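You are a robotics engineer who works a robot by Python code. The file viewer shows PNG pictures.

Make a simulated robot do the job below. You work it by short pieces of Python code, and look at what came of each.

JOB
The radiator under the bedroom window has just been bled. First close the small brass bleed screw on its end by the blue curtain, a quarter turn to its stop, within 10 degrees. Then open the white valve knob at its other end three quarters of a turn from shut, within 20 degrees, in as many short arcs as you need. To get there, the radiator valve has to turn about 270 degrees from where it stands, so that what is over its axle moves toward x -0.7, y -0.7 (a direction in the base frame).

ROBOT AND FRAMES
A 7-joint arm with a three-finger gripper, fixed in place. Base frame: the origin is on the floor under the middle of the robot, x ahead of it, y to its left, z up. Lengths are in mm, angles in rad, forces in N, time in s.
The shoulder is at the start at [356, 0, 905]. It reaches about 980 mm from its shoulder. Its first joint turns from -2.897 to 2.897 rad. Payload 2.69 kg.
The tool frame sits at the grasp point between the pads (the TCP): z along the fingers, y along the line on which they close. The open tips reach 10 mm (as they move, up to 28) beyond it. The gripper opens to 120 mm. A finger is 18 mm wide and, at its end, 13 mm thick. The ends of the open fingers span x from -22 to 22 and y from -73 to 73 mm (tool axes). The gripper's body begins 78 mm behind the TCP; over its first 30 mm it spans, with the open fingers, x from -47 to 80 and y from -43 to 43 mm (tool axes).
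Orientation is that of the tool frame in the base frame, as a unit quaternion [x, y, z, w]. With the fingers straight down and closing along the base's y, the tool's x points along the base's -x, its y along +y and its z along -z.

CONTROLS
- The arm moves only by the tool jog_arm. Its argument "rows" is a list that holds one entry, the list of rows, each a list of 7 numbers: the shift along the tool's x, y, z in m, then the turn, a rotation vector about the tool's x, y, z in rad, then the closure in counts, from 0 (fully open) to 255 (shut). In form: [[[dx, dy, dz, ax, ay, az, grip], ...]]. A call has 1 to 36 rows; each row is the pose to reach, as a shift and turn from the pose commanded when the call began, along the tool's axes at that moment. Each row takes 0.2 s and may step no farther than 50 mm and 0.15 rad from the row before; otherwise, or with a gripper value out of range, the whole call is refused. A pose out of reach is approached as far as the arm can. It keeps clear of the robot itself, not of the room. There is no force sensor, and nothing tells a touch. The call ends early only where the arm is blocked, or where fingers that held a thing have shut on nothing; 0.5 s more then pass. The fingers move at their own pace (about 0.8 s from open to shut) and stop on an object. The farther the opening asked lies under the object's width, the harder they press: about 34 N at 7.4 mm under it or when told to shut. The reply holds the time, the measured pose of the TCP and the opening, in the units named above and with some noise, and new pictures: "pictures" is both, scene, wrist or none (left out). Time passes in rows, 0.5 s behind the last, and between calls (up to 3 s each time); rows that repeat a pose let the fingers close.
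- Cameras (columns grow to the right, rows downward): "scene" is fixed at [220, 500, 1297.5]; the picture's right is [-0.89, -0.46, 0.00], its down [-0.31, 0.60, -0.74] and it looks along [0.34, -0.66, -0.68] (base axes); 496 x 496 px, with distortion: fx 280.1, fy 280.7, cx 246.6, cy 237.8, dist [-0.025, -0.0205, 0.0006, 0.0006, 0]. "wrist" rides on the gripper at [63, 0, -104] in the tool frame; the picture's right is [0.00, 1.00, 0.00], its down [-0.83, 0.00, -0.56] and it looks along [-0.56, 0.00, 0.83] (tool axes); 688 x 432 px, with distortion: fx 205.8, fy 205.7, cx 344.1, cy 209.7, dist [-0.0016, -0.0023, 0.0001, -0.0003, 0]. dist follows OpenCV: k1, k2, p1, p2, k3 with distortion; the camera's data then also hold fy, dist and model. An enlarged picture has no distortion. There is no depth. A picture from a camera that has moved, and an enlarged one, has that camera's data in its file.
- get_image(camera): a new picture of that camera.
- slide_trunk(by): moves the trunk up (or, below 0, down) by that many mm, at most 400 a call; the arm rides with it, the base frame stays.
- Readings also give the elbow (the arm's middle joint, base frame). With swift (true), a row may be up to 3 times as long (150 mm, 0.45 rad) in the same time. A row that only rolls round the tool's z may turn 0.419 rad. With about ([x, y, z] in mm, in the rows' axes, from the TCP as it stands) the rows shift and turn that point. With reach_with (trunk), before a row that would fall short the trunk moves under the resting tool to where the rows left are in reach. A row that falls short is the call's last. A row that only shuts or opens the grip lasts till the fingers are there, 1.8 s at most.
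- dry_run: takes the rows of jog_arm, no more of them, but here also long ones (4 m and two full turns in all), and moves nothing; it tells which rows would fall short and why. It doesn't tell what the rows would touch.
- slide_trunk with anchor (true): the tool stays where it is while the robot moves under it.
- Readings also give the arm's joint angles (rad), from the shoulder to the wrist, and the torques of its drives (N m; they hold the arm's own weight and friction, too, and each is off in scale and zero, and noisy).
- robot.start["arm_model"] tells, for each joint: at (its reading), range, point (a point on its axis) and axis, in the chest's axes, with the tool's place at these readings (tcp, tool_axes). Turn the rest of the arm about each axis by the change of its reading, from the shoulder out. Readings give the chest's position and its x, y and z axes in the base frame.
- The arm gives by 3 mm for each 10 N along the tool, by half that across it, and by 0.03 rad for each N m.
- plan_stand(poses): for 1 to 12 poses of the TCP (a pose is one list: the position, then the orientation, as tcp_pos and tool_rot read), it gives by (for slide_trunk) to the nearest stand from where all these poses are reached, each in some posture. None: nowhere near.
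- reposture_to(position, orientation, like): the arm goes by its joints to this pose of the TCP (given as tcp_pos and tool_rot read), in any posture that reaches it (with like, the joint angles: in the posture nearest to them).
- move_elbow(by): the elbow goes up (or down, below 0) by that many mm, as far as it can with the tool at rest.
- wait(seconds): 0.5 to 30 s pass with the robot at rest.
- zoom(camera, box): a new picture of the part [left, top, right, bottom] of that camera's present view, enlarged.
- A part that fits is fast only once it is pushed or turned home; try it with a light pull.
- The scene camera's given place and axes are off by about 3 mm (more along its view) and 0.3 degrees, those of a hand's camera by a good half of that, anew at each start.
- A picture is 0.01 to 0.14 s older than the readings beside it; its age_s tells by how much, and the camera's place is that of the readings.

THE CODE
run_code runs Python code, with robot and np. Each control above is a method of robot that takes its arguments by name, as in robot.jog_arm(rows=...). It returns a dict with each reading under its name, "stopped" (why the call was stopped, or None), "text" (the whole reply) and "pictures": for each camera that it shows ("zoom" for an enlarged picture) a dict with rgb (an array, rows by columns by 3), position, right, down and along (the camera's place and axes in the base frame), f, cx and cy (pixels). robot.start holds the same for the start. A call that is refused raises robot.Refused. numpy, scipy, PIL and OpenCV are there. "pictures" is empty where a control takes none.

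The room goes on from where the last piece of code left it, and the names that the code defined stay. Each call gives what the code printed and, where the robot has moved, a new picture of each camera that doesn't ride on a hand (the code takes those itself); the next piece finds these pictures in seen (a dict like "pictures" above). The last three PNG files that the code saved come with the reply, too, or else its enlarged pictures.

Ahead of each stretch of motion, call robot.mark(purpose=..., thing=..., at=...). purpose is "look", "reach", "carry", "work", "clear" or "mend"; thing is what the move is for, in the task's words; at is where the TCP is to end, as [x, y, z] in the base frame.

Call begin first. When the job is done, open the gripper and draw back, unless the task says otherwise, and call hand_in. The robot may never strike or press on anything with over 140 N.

Request:
begin()

```text
The code runs in /workdir/runs/start0.
time_s: 0.0
tcp_pos: [662.0, -239.9, 774.2]
tool_rot: [-0.001, 1.0, 0.0, -0.001]
gripper_width: 119.9
joint angles: [0.846, 0.302, 0.206, 2.211, -0.103, 0.637, -0.567]
joint torques: [0.5, -13.89, 1.36, -7.03, 0.17, -0.08, 0.11]
elbow: [461.1, -110.7, 1268.6]
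trunk travel left (down, up): [-201.0, 385.0]
chest position: [355.5, -1.0, 903.5]
chest axes: [[1.0, 0.0002, -0.0012], [-0.0002, 1.0, 0.0003], [0.0012, -0.0003, 1.0]]
at 0 s; pictures: scene
```

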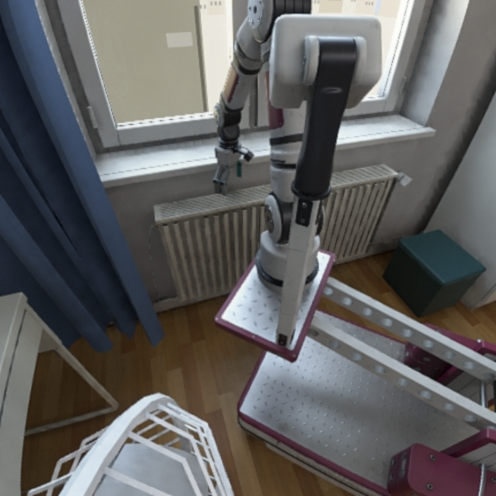

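```python
import json
from PIL import Image
print(robot.start.keys())
print(robot.start['text'])
print(robot.start['arm_model'])
def save(p,name,scale=1):
    im=Image.fromarray(p['rgb'])
    if scale!=1: im=im.resize((int(im.width*scale),int(im.height*scale)),Image.LANCZOS)
    im.save(name)
def info(p): return {k:v for k,v in p.items() if k!='rgb'}
s0=robot.get_image(camera='scene')['pictures']['scene']; print(info(s0))
w0=robot.get_image(camera='wrist')['pictures']['wrist']; print(info(w0))
z1=robot.zoom(camera='scene',box=[120,185,200,265])['pictures']['zoom'];print(info(z1),z1['rgb'].shape)
z2=robot.zoom(camera='scene',box=[360,140,440,220])['pictures']['zoom'];print(info(z2))
save(w0,'w0.png',2);save(z1,'z1.png');save(z2,'z2.png')
```

```text
dict_keys(['stopped', 'text', 'time_s', 'tcp_pos', 'tool_rot', 'gripper_width', 'joint angles', 'joint torques', 'elbow', 'trunk travel left (down, up)', 'chest position', 'chest axes', 'pictures', 'arm_model'])
time_s: 0.0
tcp_pos: [662.0, -239.9, 774.2]
tool_rot: [-0.001, 1.0, 0.0, -0.001]
gripper_width: 119.9
joint angles: [0.846, 0.302, 0.206, 2.211, -0.103, 0.637, -0.567]
joint torques: [0.5, -13.89, 1.36, -7.03, 0.17, -0.08, 0.11]
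elbow: [461.1, -110.7, 1268.6]
trunk travel left (down, up): [-201.0, 385.0]
chest position: [355.5, -1.0, 903.5]
chest axes: [[1.0, 0.0002, -0.0012], [-0.0002, 1.0, 0.0003], [0.0012, -0.0003, 1.0]]
{'at': [0.84718, 0.30212, 0.20612, 2.21133, -0.10297, 0.6367, -0.56723], 'range': [[-2.86234, 2.86234], [-1.46608, 2.05949], [-2.56563, 2.56563], [0.03491, 2.56563], [-2.86234, 2.86234], [-2.00713, 2.00713], [-3.00197, 3.00197]], 'point': [[-0.9, 0.2, -156.1], [-1.1, 0.3, 1.7], [22.0, -25.9, 114.0], [105.5, -108.8, 365.0], [185.3, -164.3, 298.4], [304.1, -240.0, 108.4], [304.1, -240.0, 38.4]], 'axis': [[0.0012, -0.0003, -1.0], [0.7494, 0.6622, 0.0007], [0.1959, -0.2227, 0.955], [0.6041, 0.7945, 0.0613], [0.5023, -0.3199, -0.8034], [0.5372, 0.8434, 0.0001], [0.001, -0.0005, -1.0]], 'slides': [False, False, False, False, False, False, False], 'tcp': [304.3, -240.1, -127.0], 'tool_axes': [[-1.0, -0.0001, -0.001], [-0.0001, 1.0, -0.0005], [0.001, -0.0005, -1.0]]}
{'position': array([ 220. ,  500. , 1297.5]), 'right': array([-0.8902, -0.4556,  0.    ]), 'down': array([-0.3081,  0.6019, -0.7367]), 'along': array([ 0.3357, -0.6558, -0.6762]), 'f': 280.1, 'cx': 246.6, 'cy': 237.8, 'fy': 280.7, 'dist': array([-0.025 , -0.0205,  0.0006,  0.0006,  0.    ]), 'model': 'radial', 'age_s': 0.084}
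{'position': array([ 598.4, -242.1,  878.3]), 'right': array([-4.4e-03,  1.0e+00, -5.0e-04]), 'down': array([0.8315, 0.004 , 0.5555]), 'along': array([ 0.5555,  0.002 , -0.8315]), 'f': 205.8, 'cx': 344.1, 'cy': 209.7, 'fy': 205.7, 'dist': array([-0.0016, -0.0023,  0.0001, -0.0003,  0.    ]), 'model': 'radial', 'age_s': 0.029}
{'position': array([ 220. ,  500. , 1297.5]), 'right': array([-0.8902, -0.4556,  0.    ]), 'down': array([-0.3081,  0.6019, -0.7367]), 'along': array([ 0.3357, -0.6558, -0.6762]), 'f': 1715.5, 'cx': 782.0, 'cy': 327.1, 'age_s': 0.084} (496, 496, 3)
{'position': array([ 220. ,  500. , 1297.5]), 'right': array([-0.8902, -0.4556,  0.    ]), 'down': array([-0.3081,  0.6019, -0.7367]), 'along': array([ 0.3357, -0.6558, -0.6762]), 'f': 1654.4, 'cx': -672.7, 'cy': 596.1, 'age_s': 0.084}
at 0 s; pictures: w0.png, z1.png, z2.png
```

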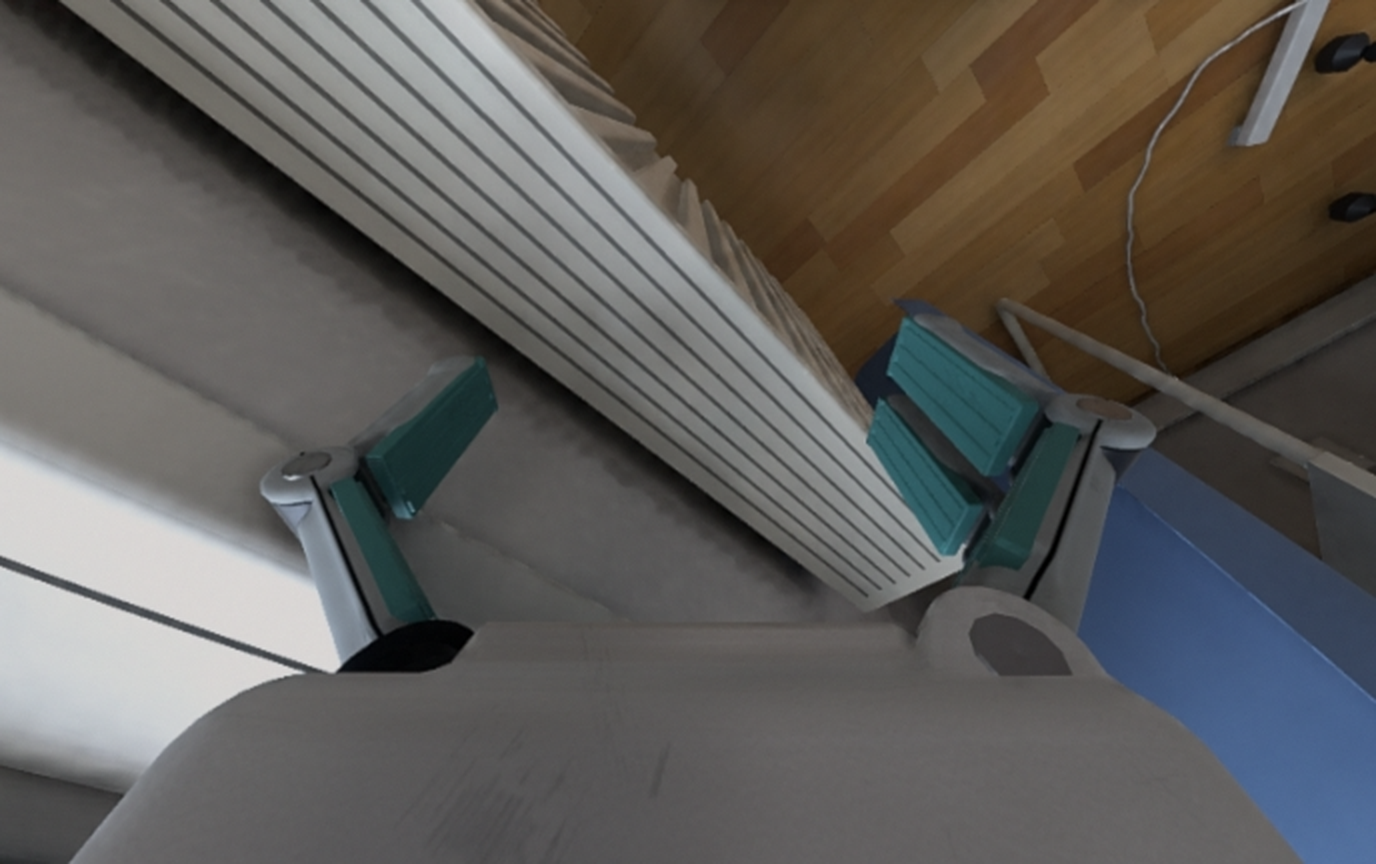

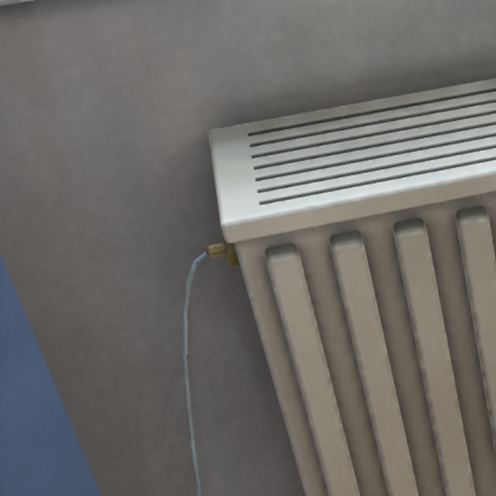

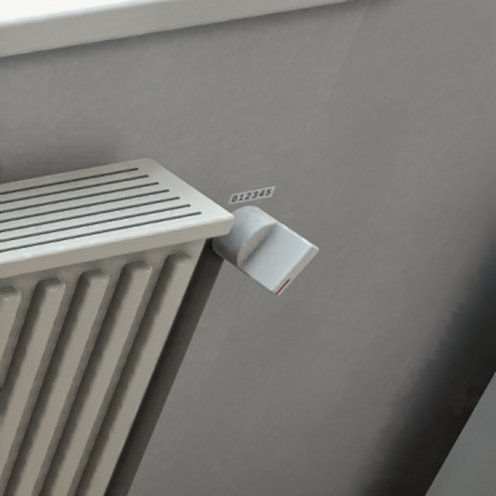

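```python
import cv2
from scipy.spatial.transform import Rotation as R
np.set_printoptions(precision=3,suppress=True,linewidth=150)
def ray(p,u,v):
    if 'dist' in p:
        K=np.array([[p['f'],0,p['cx']],[0,p['fy'],p['cy']],[0,0,1.]])
        x,y=cv2.undistortPoints(np.array([[[u,v]]],float),K,np.array(p['dist'],float))[0,0]
    else:
        x=(u-p['cx'])/p['f'];y=(v-p['cy'])/p['f']
    d=np.array(p['along'])+x*np.array(p['right'])+y*np.array(p['down'])
    return np.array(p['position'],float),d/np.linalg.norm(d)
def proj(p,X):
    X=np.atleast_2d(np.array(X,float))-p['position']
    c=np.stack([X@p['right'],X@p['down'],X@p['along']],1)
    K=np.array([[p['f'],0,p['cx']],[0,p.get('fy',p['f']),p['cy']],[0,0,1.]])
    return cv2.projectPoints(c,np.zeros(3),np.zeros(3),K,np.array(p.get('dist',np.zeros(5)),float))[0][:,0]
def tri(rays):
    A=np.zeros((3,3));b=np.zeros(3)
    for o,d in rays:
        M=np.eye(3)-np.outer(d,d);A+=M;b+=M@o
    X=np.linalg.solve(A,b)
    return X,[round(float(np.linalg.norm(np.cross(X-o,d))),1) for o,d in rays]
def onplane(r,n,c):
    o,d=r;n=np.array(n,float);return o+d*(c-o@n)/(d@n)
def onz(r,z): return onplane(r,[0,0,1],z)
print(tri([ray(z1,210,130),ray(w0,865/2,611/2)]))
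print(tri([ray(z1,248,134),ray(w0,865/2,597/2)]))
print(tri([ray(z1,254,168),ray(w0,909/2,576/2)]))
za=robot.zoom(camera='scene',box=[142,212,170,240])['pictures']['zoom'];print(info(za))
zb=robot.zoom(camera='scene',box=[385,162,420,197])['pictures']['zoom'];print(info(zb))
save(za,'za.png',2);save(zb,'zb.png',2);save(s0,'s0.png',2.5)
```

```text
(array([914.747, -95.591, 684.117]), [1.5, 1.5])
(array([ 891.028, -101.995,  685.836]), [2.4, 2.4])
(array([864.215, -75.894, 686.551]), [1.9, 1.9])
{'position': array([ 220. ,  500. , 1297.5]), 'right': array([-0.89 , -0.456,  0.   ]), 'down': array([-0.308,  0.602, -0.737]), 'along': array([ 0.336, -0.656, -0.676]), 'f': 3096.7, 'cx': 1253.9, 'cy': 378.9, 'age_s': 0.084}
{'position': array([ 220. ,  500. , 1297.5]), 'right': array([-0.89 , -0.456,  0.   ]), 'down': array([-0.308,  0.602, -0.737]), 'along': array([ 0.336, -0.656, -0.676]), 'f': 3096.7, 'cx': -1496.4, 'cy': 900.3, 'age_s': 0.084}
at 0 s; pictures: za.png, zb.png, s0.png
```

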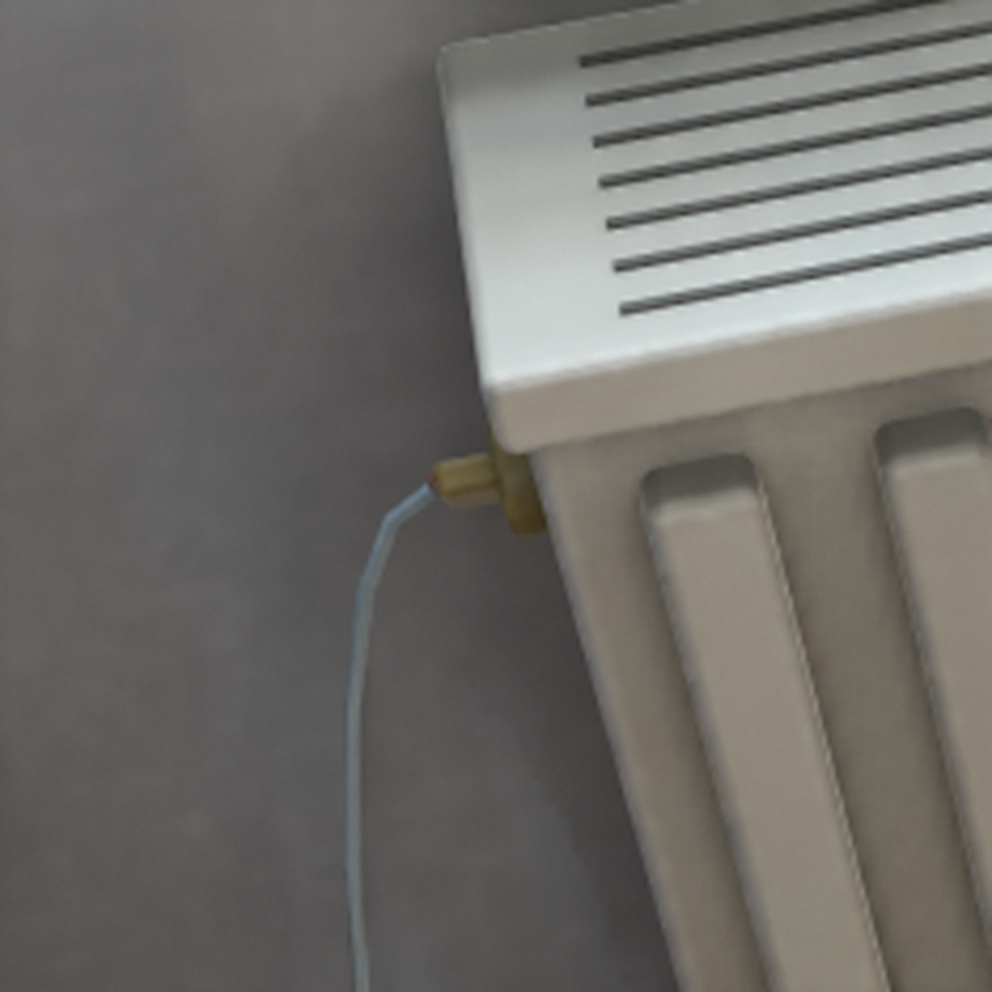

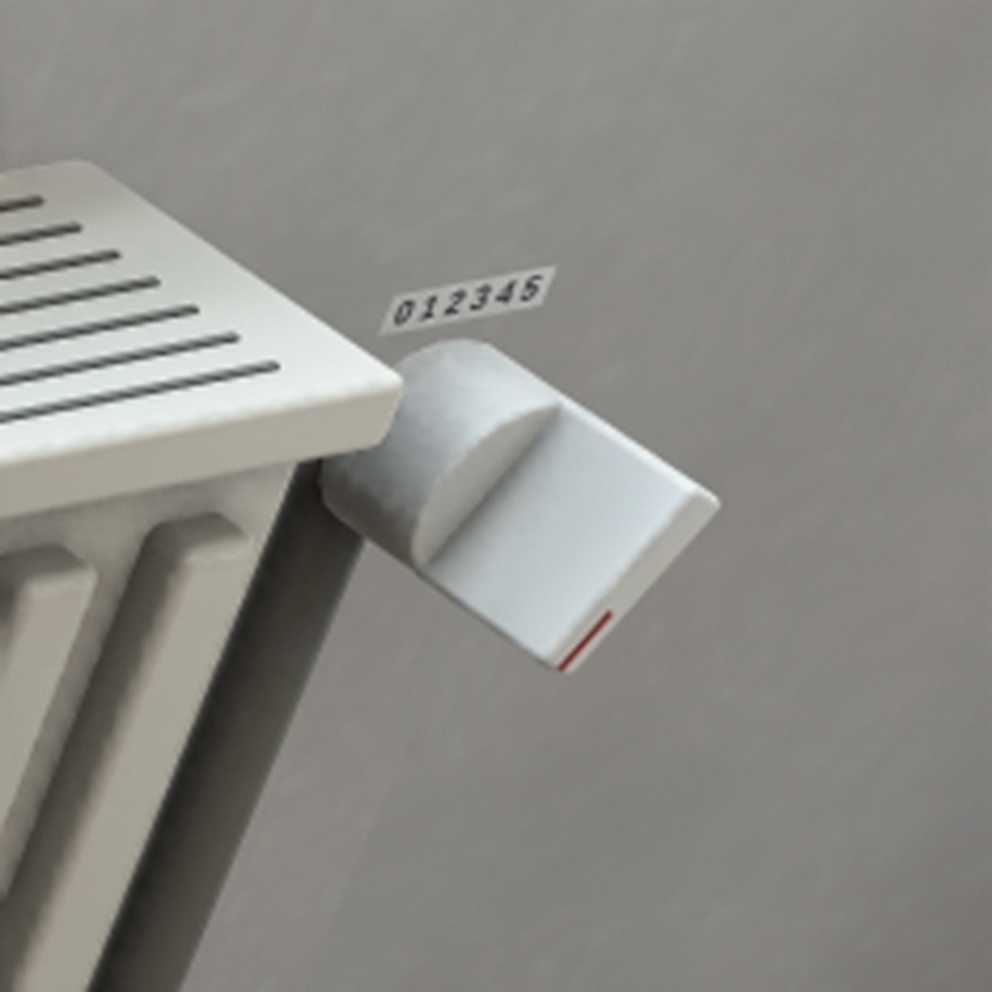

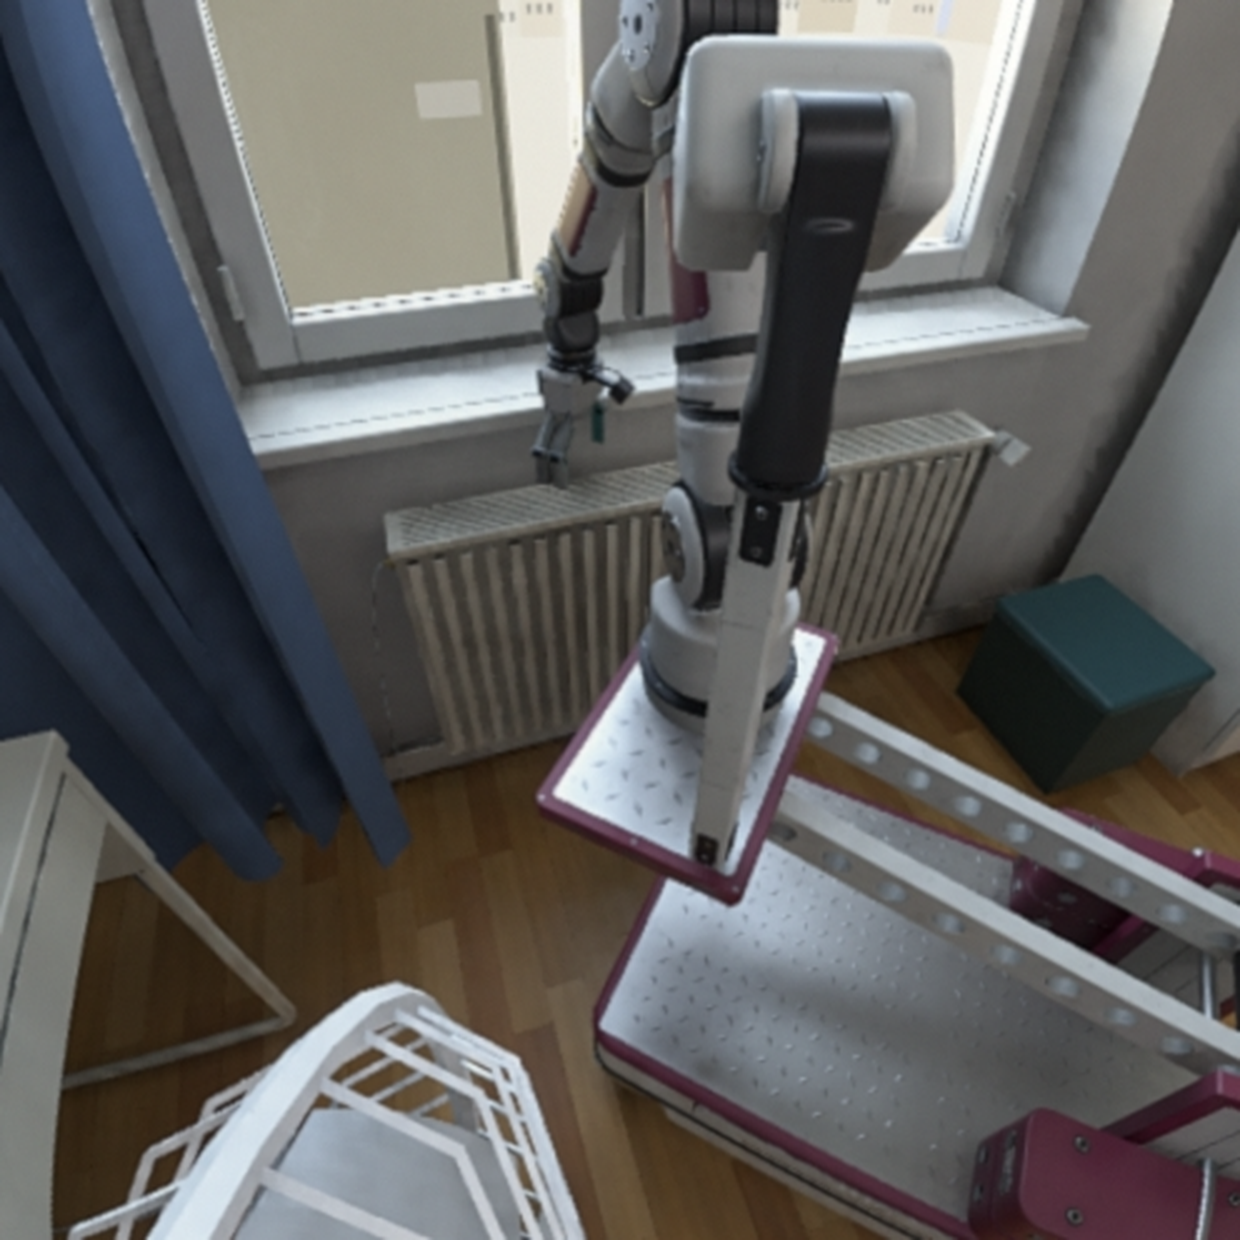

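```python
wz=robot.zoom(camera='wrist',box=[410,250,500,320])['pictures']['zoom'];print(info(wz),wz['rgb'].shape)
save(wz,'wz.png',1.5)
for nm,p,pts in [('za',za,[(441,48),(487,388),(581,62),(620,310)]),('zb',zb,[(88,160),(404,383),(42,200),(279,366)])]:
    for q in pts: print(nm,q,onz(ray(p,q[0]/2,q[1]/2),685))
zc=robot.zoom(camera='scene',box=[0,130,250,380])['pictures']['zoom'];save(zc,'zc.png',2)
zd=robot.zoom(camera='scene',box=[290,100,496,330])['pictures']['zoom'];save(zd,'zd.png',2)
print(info(zc),info(zd),zd['rgb'].shape)
```

```text
{'position': array([ 598.4, -242.1,  878.3]), 'right': array([-0.004,  1.   , -0.001]), 'down': array([0.832, 0.004, 0.555]), 'along': array([ 0.555,  0.002, -0.832]), 'f': 1266.7, 'cx': -340.8, 'cy': -248.6, 'age_s': 0.029} (433, 688, 3)
za (441, 48) [911.482 -92.807 685.   ]
za (487, 388) [844.456 -26.151 685.   ]
za (581, 62) [ 888.054 -100.368  685.   ]
za (620, 310) [838.775 -51.06  685.   ]
zb (88, 160) [ 187.531 -826.563  685.   ]
zb (404, 383) [ 121.033 -759.137  685.   ]
zb (42, 200) [ 193.677 -804.403  685.   ]
zb (279, 366) [ 143.429 -755.034  685.   ]
{'position': array([ 220. ,  500. , 1297.5]), 'right': array([-0.89 , -0.456,  0.   ]), 'down': array([-0.308,  0.602, -0.737]), 'along': array([ 0.336, -0.656, -0.676]), 'f': 523.7, 'cx': 489.5, 'cy': 213.2, 'age_s': 0.084} {'position': array([ 220. ,  500. , 1297.5]), 'right': array([-0.89 , -0.456,  0.   ]), 'down': array([-0.308,  0.602, -0.737]), 'along': array([ 0.336, -0.656, -0.676]), 'f': 574.5, 'cx': -67.5, 'cy': 299.1, 'age_s': 0.084} (496, 496, 3)
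at 0 s; pictures: wz.png, zc.png, zd.png
```

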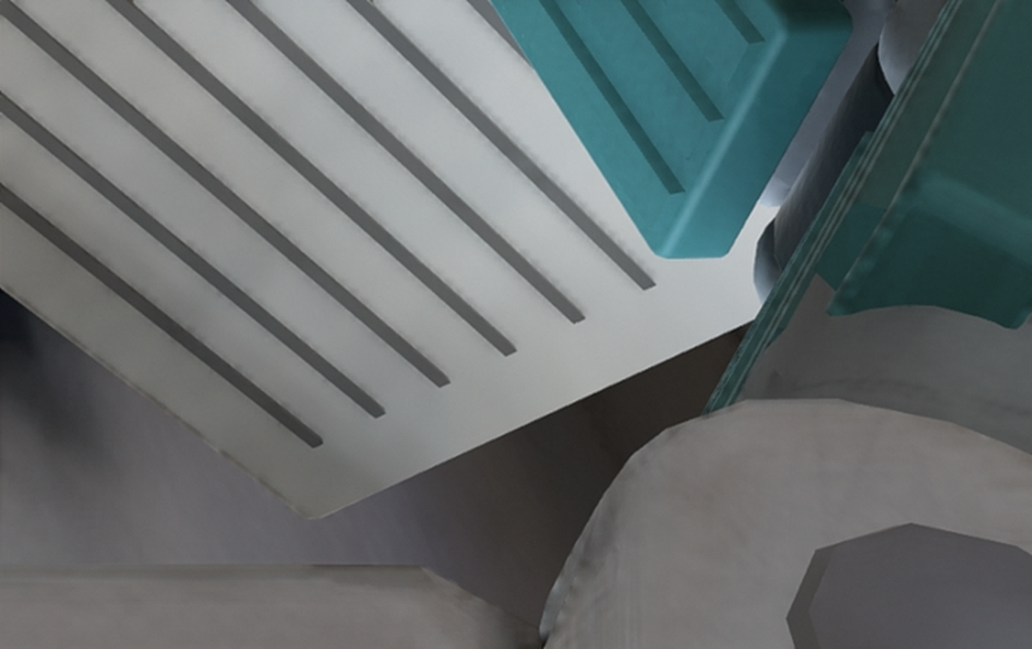

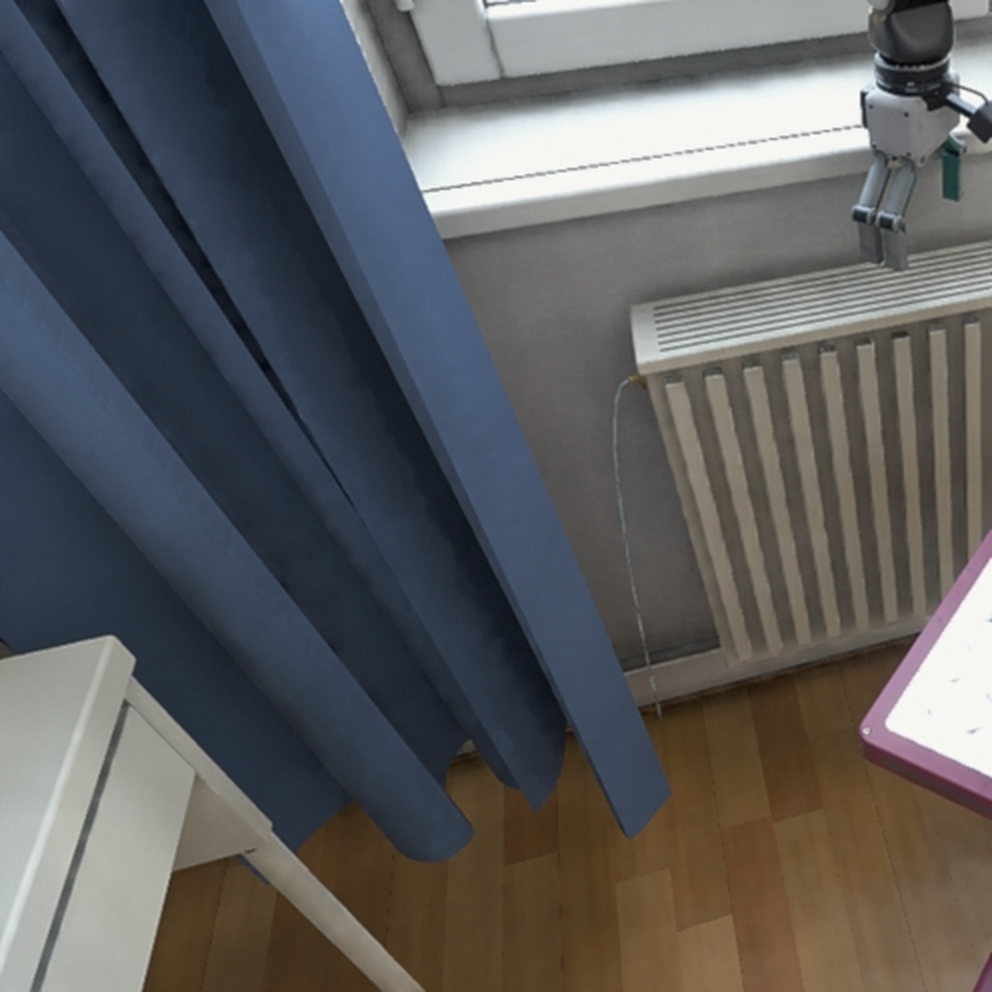

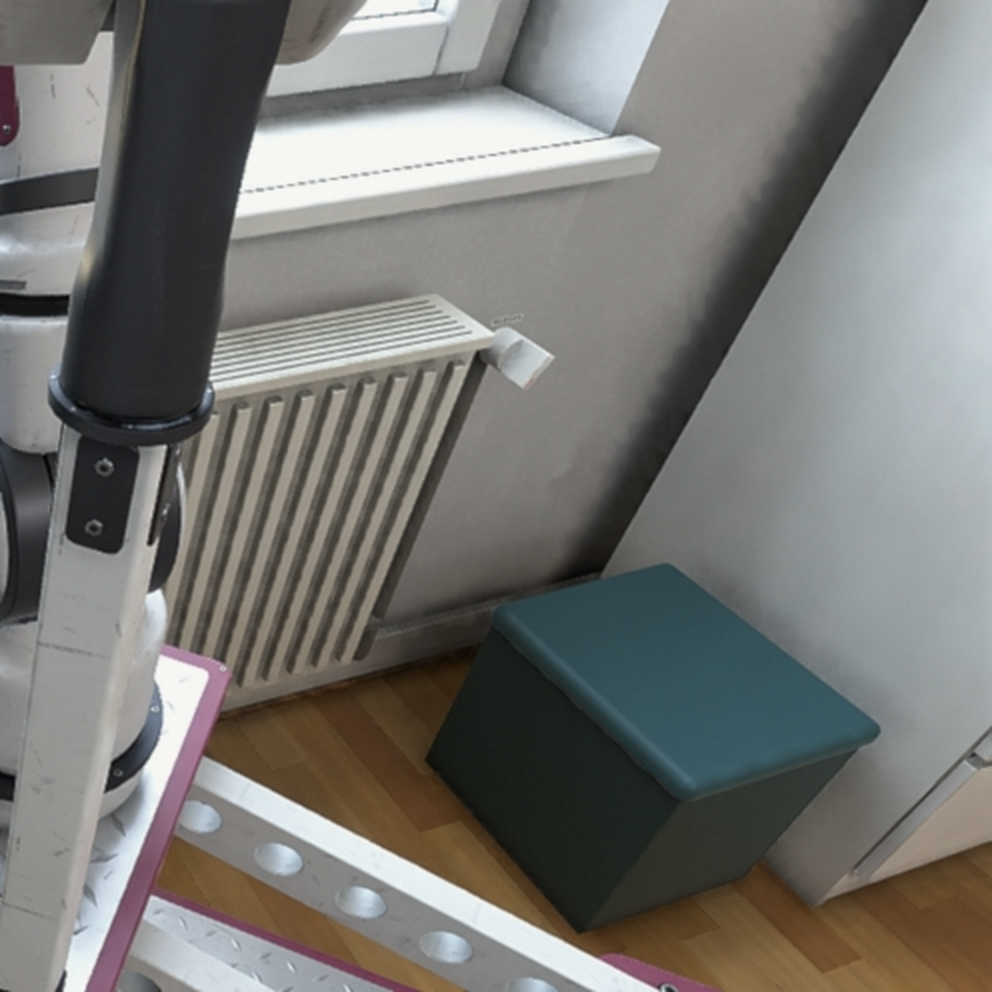

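```python
sl_s=[(581,62),(587,101),(594,142),(600,183),(607,224),(614,267)]
sl_w=[(318,445),(381,415),(446,384),(512,353),(579,320),(651,287)]
for a,b in zip(sl_s,sl_w): print(tri([ray(za,a[0]/2,a[1]/2),ray(wz,b[0]/1.5,b[1]/1.5)]))
ang=np.arctan2(755.034-51.06,838.775-143.429);print(np.degrees(ang))
U=np.array([np.cos(ang),np.sin(ang),0]);N=np.array([-np.sin(ang),np.cos(ang),0]);Z=np.array([0,0,1.])
B=np.stack([U,N,Z],1)
def L(X): return np.array(X,float)@B
def W(l): return B@np.array(l,float)
for nm,p,pts in [('za',za,[(441,48),(487,388),(581,62),(620,310)]),('zb',zb,[(88,160),(404,383),(42,200),(279,366)])]:
    for q in pts: print(nm,q,L(onz(ray(p,q[0]/2,q[1]/2),685)))
print('wall foot',[L(onz(ray(zc,u/2,v/2),0)) for u,v in [(640,712),(900,645),(460,757)]])
print('jet end',L(onz(ray(zc,661/2,718/2),0)))
for z in (0,30,60,100): print('curtain',z,[L(onz(ray(zc,u/2,v/2),z)) for u,v in [(671,794),(632,838),(538,811),(565,725),(430,862),(473,830)]])
print('curtain edge dirs',[L(ray(zc,u/2,v/2)[1]) for u,v in [(671,794),(445,240),(340,0)]],L(s0['position']))
print('shoulder',L([356,0,905]),'tcp',L([662,-240,774]))
for n in(-667,-660,-650,-640):
    print(n,[L(onplane(ray(za,u/2,v/2),N,n)) for u,v in [(435,484),(497,476),(525,472)]])
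```

```text
(array([ 889.313, -100.701,  686.674]), [2.1, 2.1])
(array([880.94 , -92.339, 686.786]), [2.0, 2.0])
(array([872.46 , -83.951, 686.807]), [2.0, 2.0])
(array([864.263, -75.63 , 686.815]), [1.9, 1.9])
(array([855.969, -67.476, 686.794]), [1.8, 1.8])
(array([847.491, -59.009, 686.931]), [1.8, 1.8])
45.3532728190256
za (441, 48) [ 574.501 -713.695  685.   ]
za (487, 388) [ 574.822 -619.168  685.   ]
za (581, 62) [ 552.658 -702.341  685.   ]
za (620, 310) [ 553.108 -632.631  685.   ]
zb (88, 160) [-456.276 -714.273  685.   ]
zb (404, 383) [-455.036 -619.58   685.   ]
zb (42, 200) [-436.192 -703.073  685.   ]
zb (279, 366) [-436.379 -632.631  685.   ]
wall foot [array([ 709.221, -731.136,    0.   ]), array([ 330.785, -726.4  ,    0.   ]), array([ 948.317, -736.334,    0.   ])]
jet end [ 682.021 -712.041    0.   ]
curtain 0 [array([ 680.94, -591.35,    0.  ]), array([ 734.934, -545.577,    0.   ]), array([ 848.774, -621.637,    0.   ]), array([ 810.581, -742.744,    0.   ]), array([ 979.343, -593.18 ,   -0.   ]), array([ 928.905, -620.794,   -0.   ])]
curtain 30 [array([ 676.995, -573.172,   30.   ]), array([ 729.741, -528.457,   30.   ]), array([ 840.949, -602.759,   30.   ]), array([ 803.639, -721.066,   30.   ]), array([ 968.499, -574.96 ,   30.   ]), array([ 919.227, -601.935,   30.   ])]
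curtain 60 [array([ 673.05 , -554.994,   60.   ]), array([ 724.547, -511.337,   60.   ]), array([ 833.123, -583.881,   60.   ]), array([ 796.696, -699.387,   60.   ]), array([ 957.655, -556.74 ,   60.   ]), array([ 909.549, -583.077,   60.   ])]
curtain 100 [array([ 667.79 , -530.757,  100.   ]), array([ 717.623, -488.511,  100.   ]), array([ 822.69, -558.71,  100.  ]), array([ 787.44 , -670.483,  100.   ]), array([ 943.196, -532.446,  100.   ]), array([ 896.644, -557.932,  100.   ])]
curtain edge dirs [array([ 0.112, -0.515, -0.85 ]), array([ 0.19 , -0.857, -0.48 ]), array([ 0.212, -0.929, -0.303])] [ 510.328  194.847 1297.5  ]
shoulder [ 250.173 -253.277  905.   ] tcp [ 294.461 -639.638  774.   ]
-667 [array([ 590.859, -667.   ,  631.49 ]), array([ 580.934, -667.   ,  630.629]), array([ 576.417, -667.   ,  630.318])]
-660 [array([ 590.205, -660.   ,  636.899]), array([ 580.361, -660.   ,  636.045]), array([ 575.88 , -660.   ,  635.737])]
-650 [array([ 589.271, -650.   ,  644.627]), array([ 579.541, -650.   ,  643.783]), array([ 575.113, -650.   ,  643.478])]
-640 [array([ 588.337, -640.   ,  652.355]), array([ 578.722, -640.   ,  651.52 ]), array([ 574.346, -640.   ,  651.22 ])]
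at 0 s; pictures: none, as the robot has not moved
```

```python
print(L(w0['position']))
for q in [(1118,487),(1376,700),(1150,448),(1376,598),(895,300),(855,378),(1100,660),(1295,860),(1085,620)]:
    o,d=ray(w0,q[0]/2,q[1]/2); dl=L(d); print(q,dl,dl[1]/dl[0],L(onplane((o,d),U,685)))
we=robot.zoom(camera='wrist',box=[400,120,600,300])['pictures']['zoom'];save(we,'we.png',1.6);print(info(we),we['rgb'].shape)
wf=robot.zoom(camera='wrist',box=[480,200,688,432])['pictures']['zoom'];save(wf,'wf.png',1.6);print(info(wf))
ze=robot.zoom(camera='scene',box=[195,115,275,200])['pictures']['zoom'];save(ze,'ze.png',2)
```

```text
[ 248.273 -595.865  878.3  ]
(1118, 487) [ 0.845  0.171 -0.507] 0.20304034908012736 [ 685.    -507.192  615.999]
(1376, 700) [ 0.959  0.195 -0.207] 0.20313496195730946 [ 685.    -507.151  783.781]
(1150, 448) [ 0.816  0.24  -0.525] 0.2939690498367228 [ 685.    -467.481  597.331]
(1376, 598) [ 0.918  0.274 -0.286] 0.29811262865596455 [ 685.    -465.672  742.157]
(895, 300) [ 0.499  0.114 -0.859] 0.22927747006395607 [ 685.    -495.734  127.282]
(855, 378) [ 0.572 -0.045 -0.819] -0.07783042400014117 [ 685.    -629.856  252.974]
(1100, 660) [ 0.944 -0.019 -0.329] -0.019999307463081865 [ 685.   -604.6   726.37]
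(1295, 860) [ 0.995  0.015 -0.101] 0.015268487781181127 [ 685.    -589.197  834.074]
(1085, 620) [ 0.925  0.001 -0.379] 0.0015532733345945083 [ 685.    -595.187  699.447]
{'position': array([ 598.4, -242.1,  878.3]), 'right': array([-0.004,  1.   , -0.001]), 'down': array([0.832, 0.004, 0.555]), 'along': array([ 0.555,  0.002, -0.832]), 'f': 489.6, 'cx': -30.4, 'cy': 215.9, 'age_s': 0.029} (433, 688, 3)
{'position': array([ 598.4, -242.1,  878.3]), 'right': array([-0.004,  1.   , -0.001]), 'down': array([0.832, 0.004, 0.555]), 'along': array([ 0.555,  0.002, -0.832]), 'f': 364.3, 'cx': 21.0, 'cy': 17.7, 'age_s': 0.029}
at 0 s; pictures: we.png, wf.png, ze.png
```

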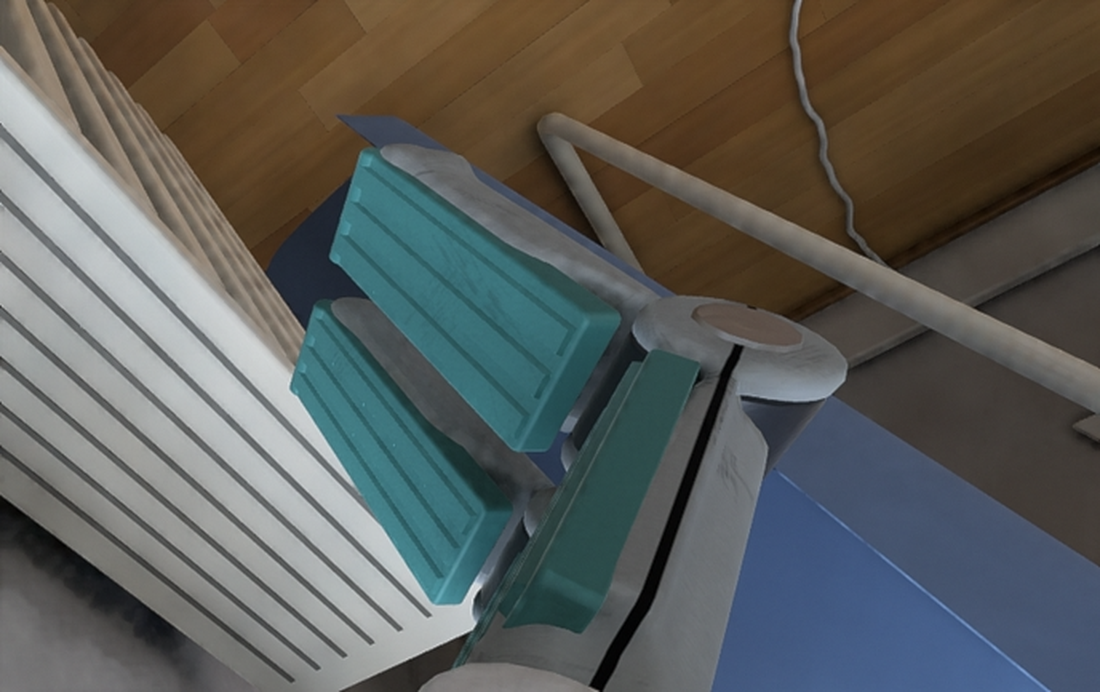

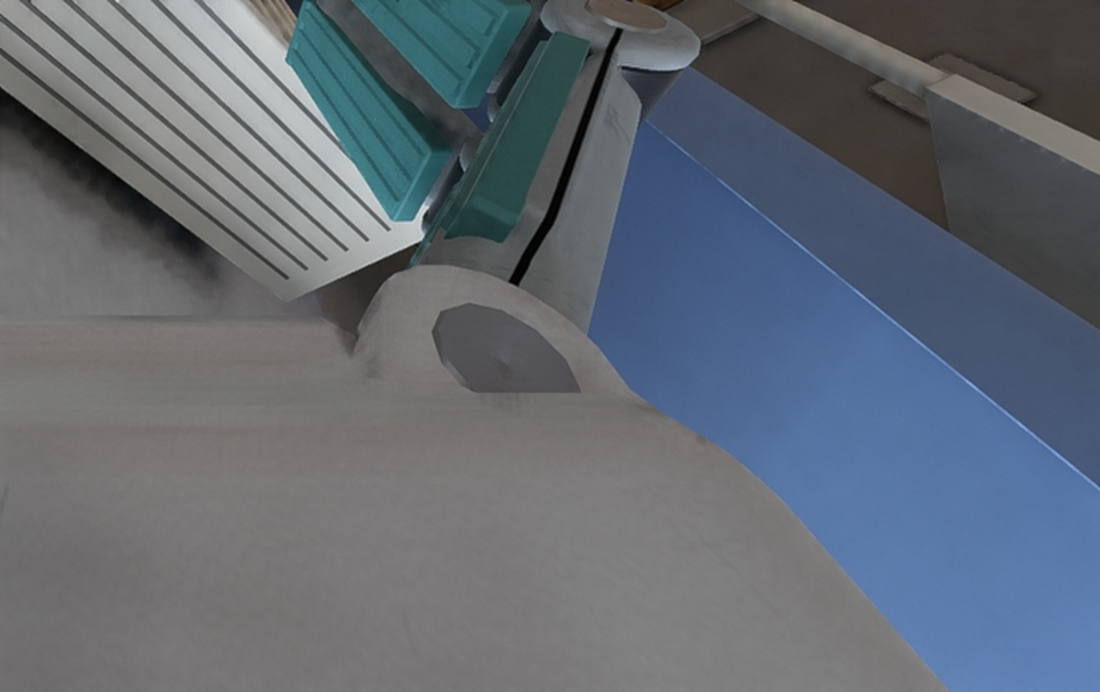

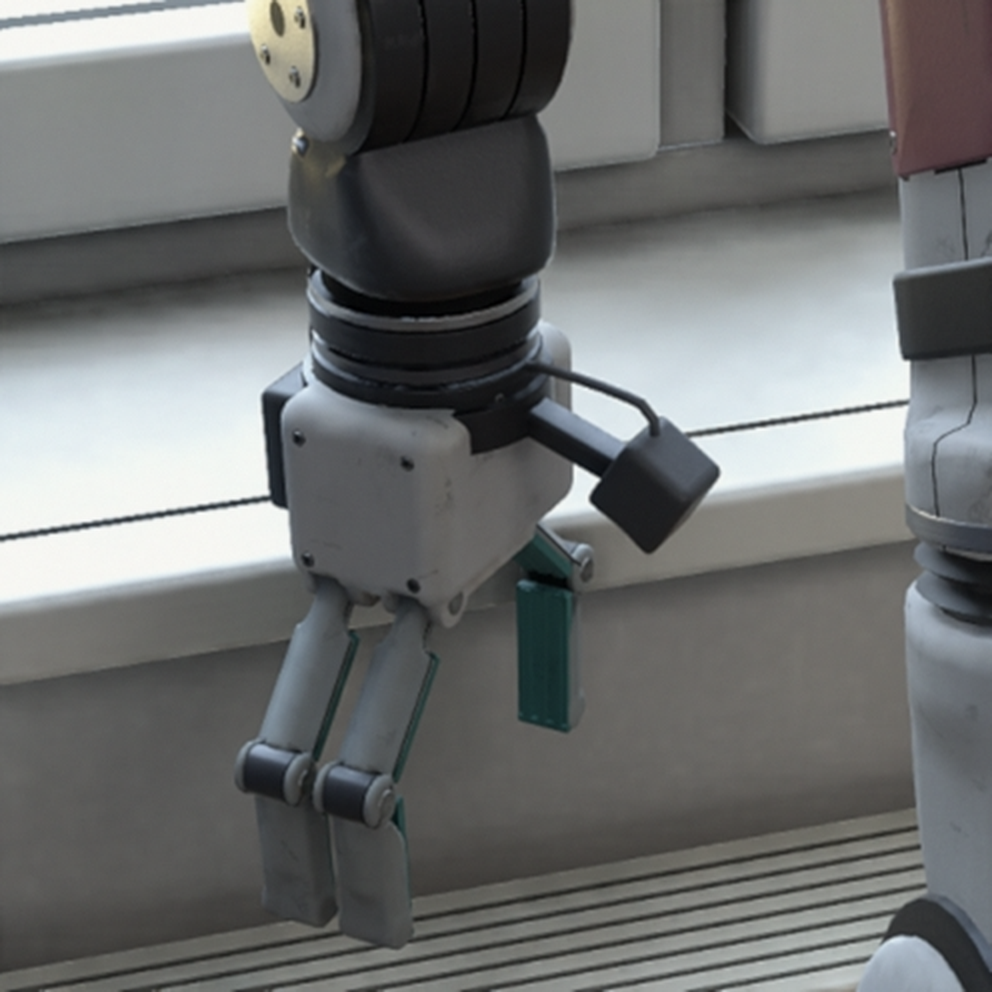

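```python
X,e=tri([ray(zc,671/2,794/2),ray(we,338/1.6,116/1.6)]);print('curtain corner',L(X),e)
zcb=X[2]
cur=[L(onz(ray(zc,u/2,v/2),zcb)) for u,v in [(671,794),(632,838),(565,725),(538,811),(473,830),(430,862)]];print(np.array(cur))
def line_nz(r1,r2):
    (o1,d1),(o2,d2)=[(L(o)[1:],L(d)[1:]) for o,d in (r1,r2)]
    t=np.linalg.solve(np.stack([d1,-d2],1),o2-o1);return o1+t[0]*d1
print('dark line',line_nz(ray(ze,0,538/2),ray(w0,0,560/2)),line_nz(ray(ze,0,538/2),ray(w0,320/2,670/2)))
print('sill top front',line_nz(ray(ze,0,615/2),ray(w0,0,432/2)),line_nz(ray(ze,0,615/2),ray(w0,300/2,572/2)))
print('sill bottom front',line_nz(ray(ze,0,686/2),ray(w0,0,287/2)),line_nz(ray(ze,0,686/2),ray(w0,280/2,440/2)))
am=robot.start['arm_model']
Q0=np.array(am['at']);PT=np.array(am['point']);AX=np.array(am['axis']);AX/=np.linalg.norm(AX,axis=1)[:,None];RG=np.array(am['range'])
chest=np.array(robot.start['chest position']);CA=np.array(robot.start['chest axes']).T
def fk(q,ch=None):
    ch=chest if ch is None else ch
    Rm=np.eye(3);t=np.zeros(3);pts=[]
    for i in range(7):
        pts.append(Rm@PT[i]+t)
        Ri=R.from_rotvec(AX[i]*(q[i]-Q0[i])).as_matrix()
        t=t+Rm@(PT[i]-Ri@PT[i]);Rm=Rm@Ri
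    p=Rm@np.array(am['tcp'])+t
    return CA@p+ch,CA@Rm@np.array(am['tool_axes']).T,np.array(pts)@CA.T+ch
print(fk(Q0))
print('desk corner',[L(onz(ray(s0,55/2.5,732/2.5),z)) for z in (720,750)], 'desk foot',L(onz(ray(s0,295/2.5,1020/2.5),0)))
print('chair',[L(onz(ray(s0,400/2.5,985/2.5),z)) for z in (720,800,850)])
print('plate',[onz(ray(s0,u/2.5,v/2.5),745) for u,v in [(540,795),(735,895),(835,635)]])
# fingers in the tool frame
def toolframe(r):
    return np.array(r['tcp_pos'],float),R.from_quat(r['tool_rot']).as_matrix()
p0,R0=toolframe(robot.start)
for q in [(360,152),(330,255),(590,315),(520,448),(314,302),(291,385),(482,522),(432,602)]:
    o,d=ray(we,q[0]/1.6,q[1]/1.6);print(q,onplane(((o-p0)@R0,d@R0),[0,1,0],60))
for q in [(485,362),(497,406),(412,515),(385,462)]:
    o,d=ray(w0,q[0]/2,q[1]/2);print(q,onplane(((o-p0)@R0,d@R0),[0,1,0],-60))
```

```text
curtain corner [ 663.028 -501.928  150.134] [2.2, 2.2]
[[ 661.198 -500.379  150.134]
 [ 708.945 -459.902  150.134]
 [ 775.839 -634.255  150.134]
 [ 809.612 -527.162  150.134]
 [ 880.471 -526.416  150.134]
 [ 925.073 -501.998  150.134]]
dark line [-722.928  833.659] [-725.103  832.56 ]
sill top front [-528.41  912.17] [-550.215  900.553]
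sill bottom front [-736.86   776.837] [-742.303  773.796]
(array([ 659.696, -241.001,  776.063]), array([[-1., -0., -0.],
       [-0.,  1., -0.],
       [ 0., -0., -1.]]), array([[ 354.413,   -0.753,  747.401],
       [ 354.402,   -0.701,  905.201],
       [ 377.642,  -26.93 , 1017.466],
       [ 461.46 , -109.888, 1268.341],
       [ 541.191, -165.352, 1201.628],
       [ 659.778, -240.972, 1011.463],
       [ 659.694, -240.951,  941.463]]))
desk corner [array([ 928.545, -385.879,  720.   ]), array([ 906.819, -355.711,  750.   ])] desk foot [ 907.729 -319.175   -0.   ]
chair [array([609.076, -35.698, 720.   ]), array([595.396,  -3.761, 800.   ]), array([586.847,  16.2  , 850.   ])]
plate [array([434.871, 229.989, 745.   ]), array([248.752, 236.269, 745.   ]), array([250.395, -86.867, 745.   ])]
(360, 152) [22.088 60.    11.171]
(330, 255) [ 4.797 60.    10.811]
(590, 315) [ 24.035  60.    -39.132]
(520, 448) [  7.114  60.    -39.278]
(314, 302) [-4.46  60.    11.356]
(291, 385) [-21.611  60.     10.648]
(482, 522) [ -4.103  60.    -39.491]
(432, 602) [-19.694  60.    -38.57 ]
(485, 362) [ 11.848 -60.      2.664]
(497, 406) [ -2.543 -60.      1.993]
(412, 515) [ -1.185 -60.    -43.419]
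(385, 462) [ 13.062 -60.    -43.204]
at 0 s; pictures: none, as the robot has not moved
```

```python
def stack(cam,box,X,half_mm,n=10,out=900,jit=2):
    acc=0;rng=np.random.default_rng(1)
    for i in range(n):
        j=rng.integers(-jit,jit+1,4)
        p=robot.zoom(camera=cam,box=[int(b+k) for b,k in zip(box,j)])['pictures']['zoom']
        if i==0:
            dep=(X-p['position'])@p['along'];f=out/2/half_mm*dep
            v=dict(position=p['position'],right=p['right'],down=p['down'],along=p['along'],f=f,cx=0.,cy=0.)
            c=proj(v,X)[0];v['cx']=out/2-c[0];v['cy']=out/2-c[1]
        s=p['f']/v['f']
        M=np.array([[s,0,p['cx']-s*v['cx']],[0,s,p['cy']-s*v['cy']]])
        acc=acc+cv2.warpAffine(p['rgb'].astype(np.float32),M,(out,out),flags=cv2.INTER_CUBIC|cv2.WARP_INVERSE_MAP)
    v['rgbf']=acc/n;v['rgb']=np.clip(acc/n,0,255).astype(np.uint8);return v
sa=stack('scene',[128,198,184,254],W([583,-667,631]),22,n=16)
Image.fromarray(np.clip((sa['rgbf']-30)*2.2,0,255).astype(np.uint8)).save('sa.png')
print('sill',L(onz(ray(ze,0,615/2),833)),L(onplane(ray(ze,0,686/2),N,-685)))
# knob
for n_ in (-600,-580,-560):
    a=L(onplane(ray(zb,710/2,496/2),N,n_));b=L(onplane(ray(zb,558/2,669/2),N,n_));print(n_,a,b,(a+b)/2,np.linalg.norm(a-b),np.degrees(np.arctan2((b-a)[2],(b-a)[0])))
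a=L(onplane(ray(zb,610/2,613/2),N,-580));b=L(onplane(ray(zb,561/2,668/2),N,-580));print(np.degrees(np.arctan2((b-a)[2],(b-a)[0])))
```

```text
sill [ 417.071 -677.011  833.   ] [ 419.256 -685.     805.818]
-600 [-524.217 -600.     658.138] [-504.419 -600.     622.198] [-514.318 -600.     640.168] 41.032920803282835 -61.15156245079605
-580 [-498.186 -580.     674.226] [-478.886 -580.     639.19 ] [-488.536 -580.     656.708] 40.00044743588722 -61.15156245079608
-560 [-472.154 -560.     690.314] [-453.353 -560.     656.182] [-462.754 -560.     673.248] 38.96797406849143 -61.15156245079653
-60.395732894757046
at 0 s; pictures: sa.png
```

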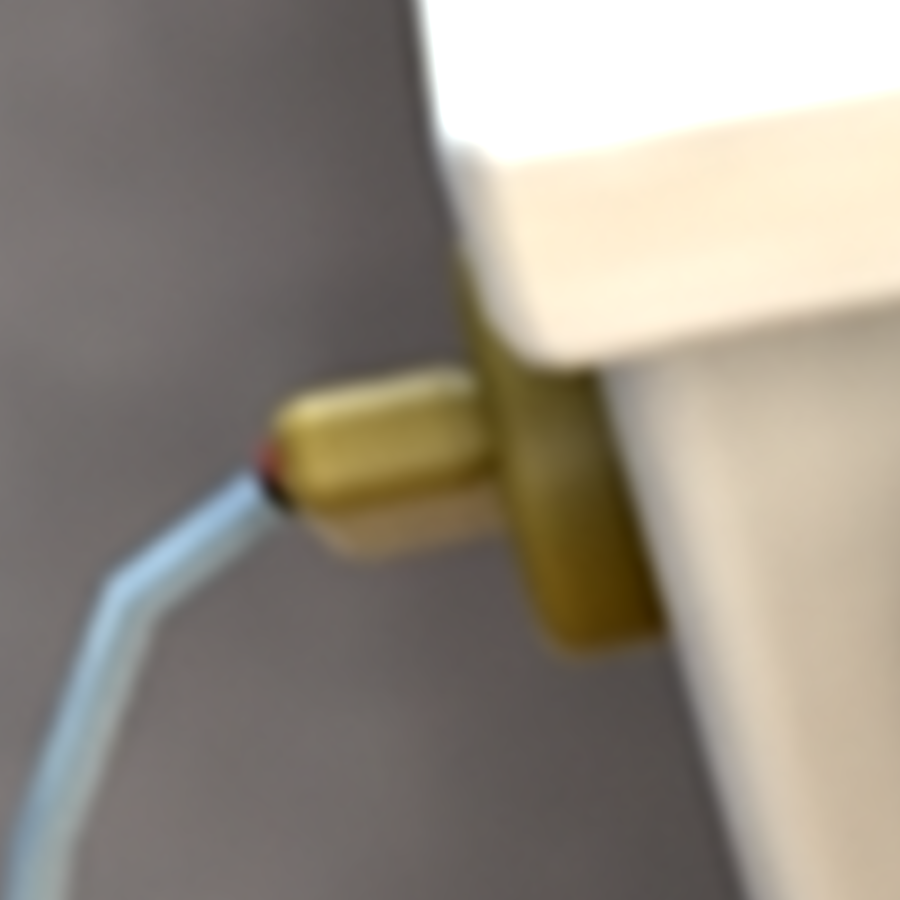

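```python
from scipy.spatial.transform import Slerp
cmd=[p0.copy(),R0.copy(),0]
def rhat(phi): return np.cos(np.radians(phi))*N+np.sin(np.radians(phi))*Z
def Rscrew(phi,lean=0):
    z=-rhat(phi);x=U;y=np.cross(z,x);M=np.stack([x,y,z],1)
    return M@R.from_rotvec([0,-np.radians(lean),0]).as_matrix()   # lean>0: wrist toward the curtain
def rows_of(poses):
    return [[*map(float,(p-cmd[0])@cmd[1]/1000),*map(float,R.from_matrix(cmd[1].T@M).as_rotvec()),int(round(g))] for p,M,g in poses]
log=[]
def go(poses,pictures='wrist',**kw):
    r=robot.jog_arm(rows=[rows_of(poses)],pictures=pictures,**kw)
    cmd[:]=[poses[-1][0].copy(),poses[-1][1].copy(),poses[-1][2]]
    p,M=toolframe(r);log.append(r)
    print('stopped',r['stopped'],'t',r['time_s'],'tcp(L)',L(p),'err',L(p-cmd[0]),'rot err deg',np.degrees(L(R.from_matrix(M@cmd[1].T).as_rotvec())),'w',r['gripper_width'])
    print(' q',r['joint angles'],'tau',r['joint torques'],'elbow',L(r['elbow']),'chest',r['chest position'])
    return r
def ease(n,a=0.25):
    t=np.arange(1,n+1)/n;v=1/(1-a)
    return np.where(t<a,v*t*t/(2*a),np.where(t>1-a,1-v*(1-t)**2/(2*a),v*(t-a/2)))
def bez(P,s):
    P=[np.array(p,float) for p in P]
    while len(P)>1: P=[a*(1-s)+b*s for a,b in zip(P[:-1],P[1:])]
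    return P[0]
def slerp(A,Bm,s): return A@R.from_rotvec(R.from_matrix(A.T@Bm).as_rotvec()*s).as_matrix()
def steps(poses):
    pp=[tuple(cmd)]+list(poses)
    return max(np.linalg.norm(a[0]-b[0]) for a,b in zip(pp,pp[1:])),max(R.from_matrix(a[1].T@b[1]).magnitude() for a,b in zip(pp,pp[1:]))
def ik(p,M,q,ch=None,it=60):
    q=np.array(q,float)
    for _ in range(it):
        a,A,_p=fk(q,ch);e=np.r_[(p-a)/300,R.from_matrix(M@A.T).as_rotvec()]
        if np.linalg.norm(e)<1e-4:break
        J=np.zeros((6,7))
        for i in range(7):
            d=q.copy();d[i]+=1e-4;b,Bm,_p=fk(d,ch);J[:,i]=np.r_[(b-a)/300,R.from_matrix(Bm@A.T).as_rotvec()]/1e-4
        dq=J.T@np.linalg.solve(J@J.T+1e-3*np.eye(6),e);q=np.clip(q+dq*min(1,0.3/np.abs(dq).max()),RG[:,0],RG[:,1])
    return q,np.linalg.norm(e)
S=np.array([586,-667,631.])
pT=W([602,S[1],S[2]])+rhat(62)*118;RT=Rscrew(62)
P=[cmd[0],W([420,-610,785]),W([590,-600,770]),pT]
path=[(bez(P,s),slerp(cmd[1],RT,s),170*min(1,s*1.3)) for s in ease(22)]
print(steps(path));q=Q0
for p,M,g in path[::3]:
    q,e=ik(p,M,q);pts=fk(q)[2];print(L(p).round(),'cam',L(p+M@[63,0,-104]).round(),'wr',L(pts[5]).round(),'el',L(pts[3]).round(),q.round(2))
print(robot.dry_run(rows=[rows_of(path)])['text'])
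# gripper body corners from the scene picture, in the tool frame
for nm,q_,n_,c_ in [('thumb-side top',(570,330),[1,0,0],30),('thumb-side bottom',(570,480),[1,0,0],30),('pair-side top',(440,440),[1,0,0],30),('pair-side bot',(440,600),[1,0,0],30),('cam',(720,475),[0,1,0],-12),('cam',(650,550),[0,1,0],12),('cable',(640,402),[0,1,0],0)]:
    o,d=ray(ze,q_[0]/2,q_[1]/2);print(nm,onplane(((o-p0)@R0,d@R0),n_,c_))
wc=fk(Q0)[2][5]
for q_ in [(248,20),(575,30),(288,200),(555,210),(310,340),(542,340)]:
    o,d=ray(ze,q_[0]/2,q_[1]/2);nn=np.cross(d,Z);nn/=np.linalg.norm(nn);print(q_,(o-wc)@nn)
```

```text
(np.float64(24.862458825025335), 0.1440727485328481)
[ 297. -639.  774.] cam [ 253. -594.  878.] wr [ 296. -639. 1010.] el [ 248. -407. 1268.] [ 0.84  0.31  0.21  2.21 -0.1   0.63 -0.55]
[ 329. -632.  776.] cam [ 289. -577.  877.] wr [ 318. -626. 1012.] el [ 257. -399. 1271.] [ 0.78  0.29  0.2   2.24 -0.03  0.59 -0.36]
[ 397. -621.  778.] cam [ 373. -549.  873.] wr [ 369. -598. 1010.] el [ 279. -386. 1275.] [0.61 0.26 0.18 2.28 0.07 0.47 0.09]
[ 469. -612.  774.] cam [ 467. -531.  865.] wr [ 431. -565. 1002.] el [ 316. -377. 1273.] [0.3  0.27 0.05 2.3  0.07 0.32 0.7 ]
[ 531. -608.  766.] cam [ 555. -527.  854.] wr [ 496. -535.  987.] el [ 377. -355. 1263.] [-0.18  0.34 -0.28  2.27  0.01  0.2   1.36]
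[ 578. -607.  753.] cam [ 624. -538.  842.] wr [ 555. -512.  968.] el [ 451. -315. 1237.] [-0.6   0.49 -0.61  2.2   0.12  0.18  1.86]
[ 599. -610.  740.] cam [ 659. -555.  831.] wr [ 593. -502.  949.] el [ 503. -281. 1205.] [-0.79  0.63 -0.78  2.13  0.27  0.22  2.16]
[ 602. -612.  735.] cam [ 665. -563.  827.] wr [ 602. -501.  943.] el [ 517. -271. 1193.] [-0.83  0.68 -0.82  2.11  0.33  0.25  2.25]
every row is in reach
thumb-side top [  30.     -28.006 -138.596]
thumb-side bottom [ 30.    -26.626 -94.509]
pair-side top [  30.      45.606 -137.496]
pair-side bot [ 30.     49.383 -92.9  ]
cam [  84.623  -12.    -114.495]
cam [  75.215   12.    -100.988]
cable [  66.063    0.    -136.669]
(248, 20) -44.66035196297059
(575, 30) 39.27044314303242
(288, 200) -37.781663303246646
(555, 210) 33.35415599907643
(310, 340) -34.537645269752616
(542, 340) 29.192741672980823
at 0 s; pictures: scene
```

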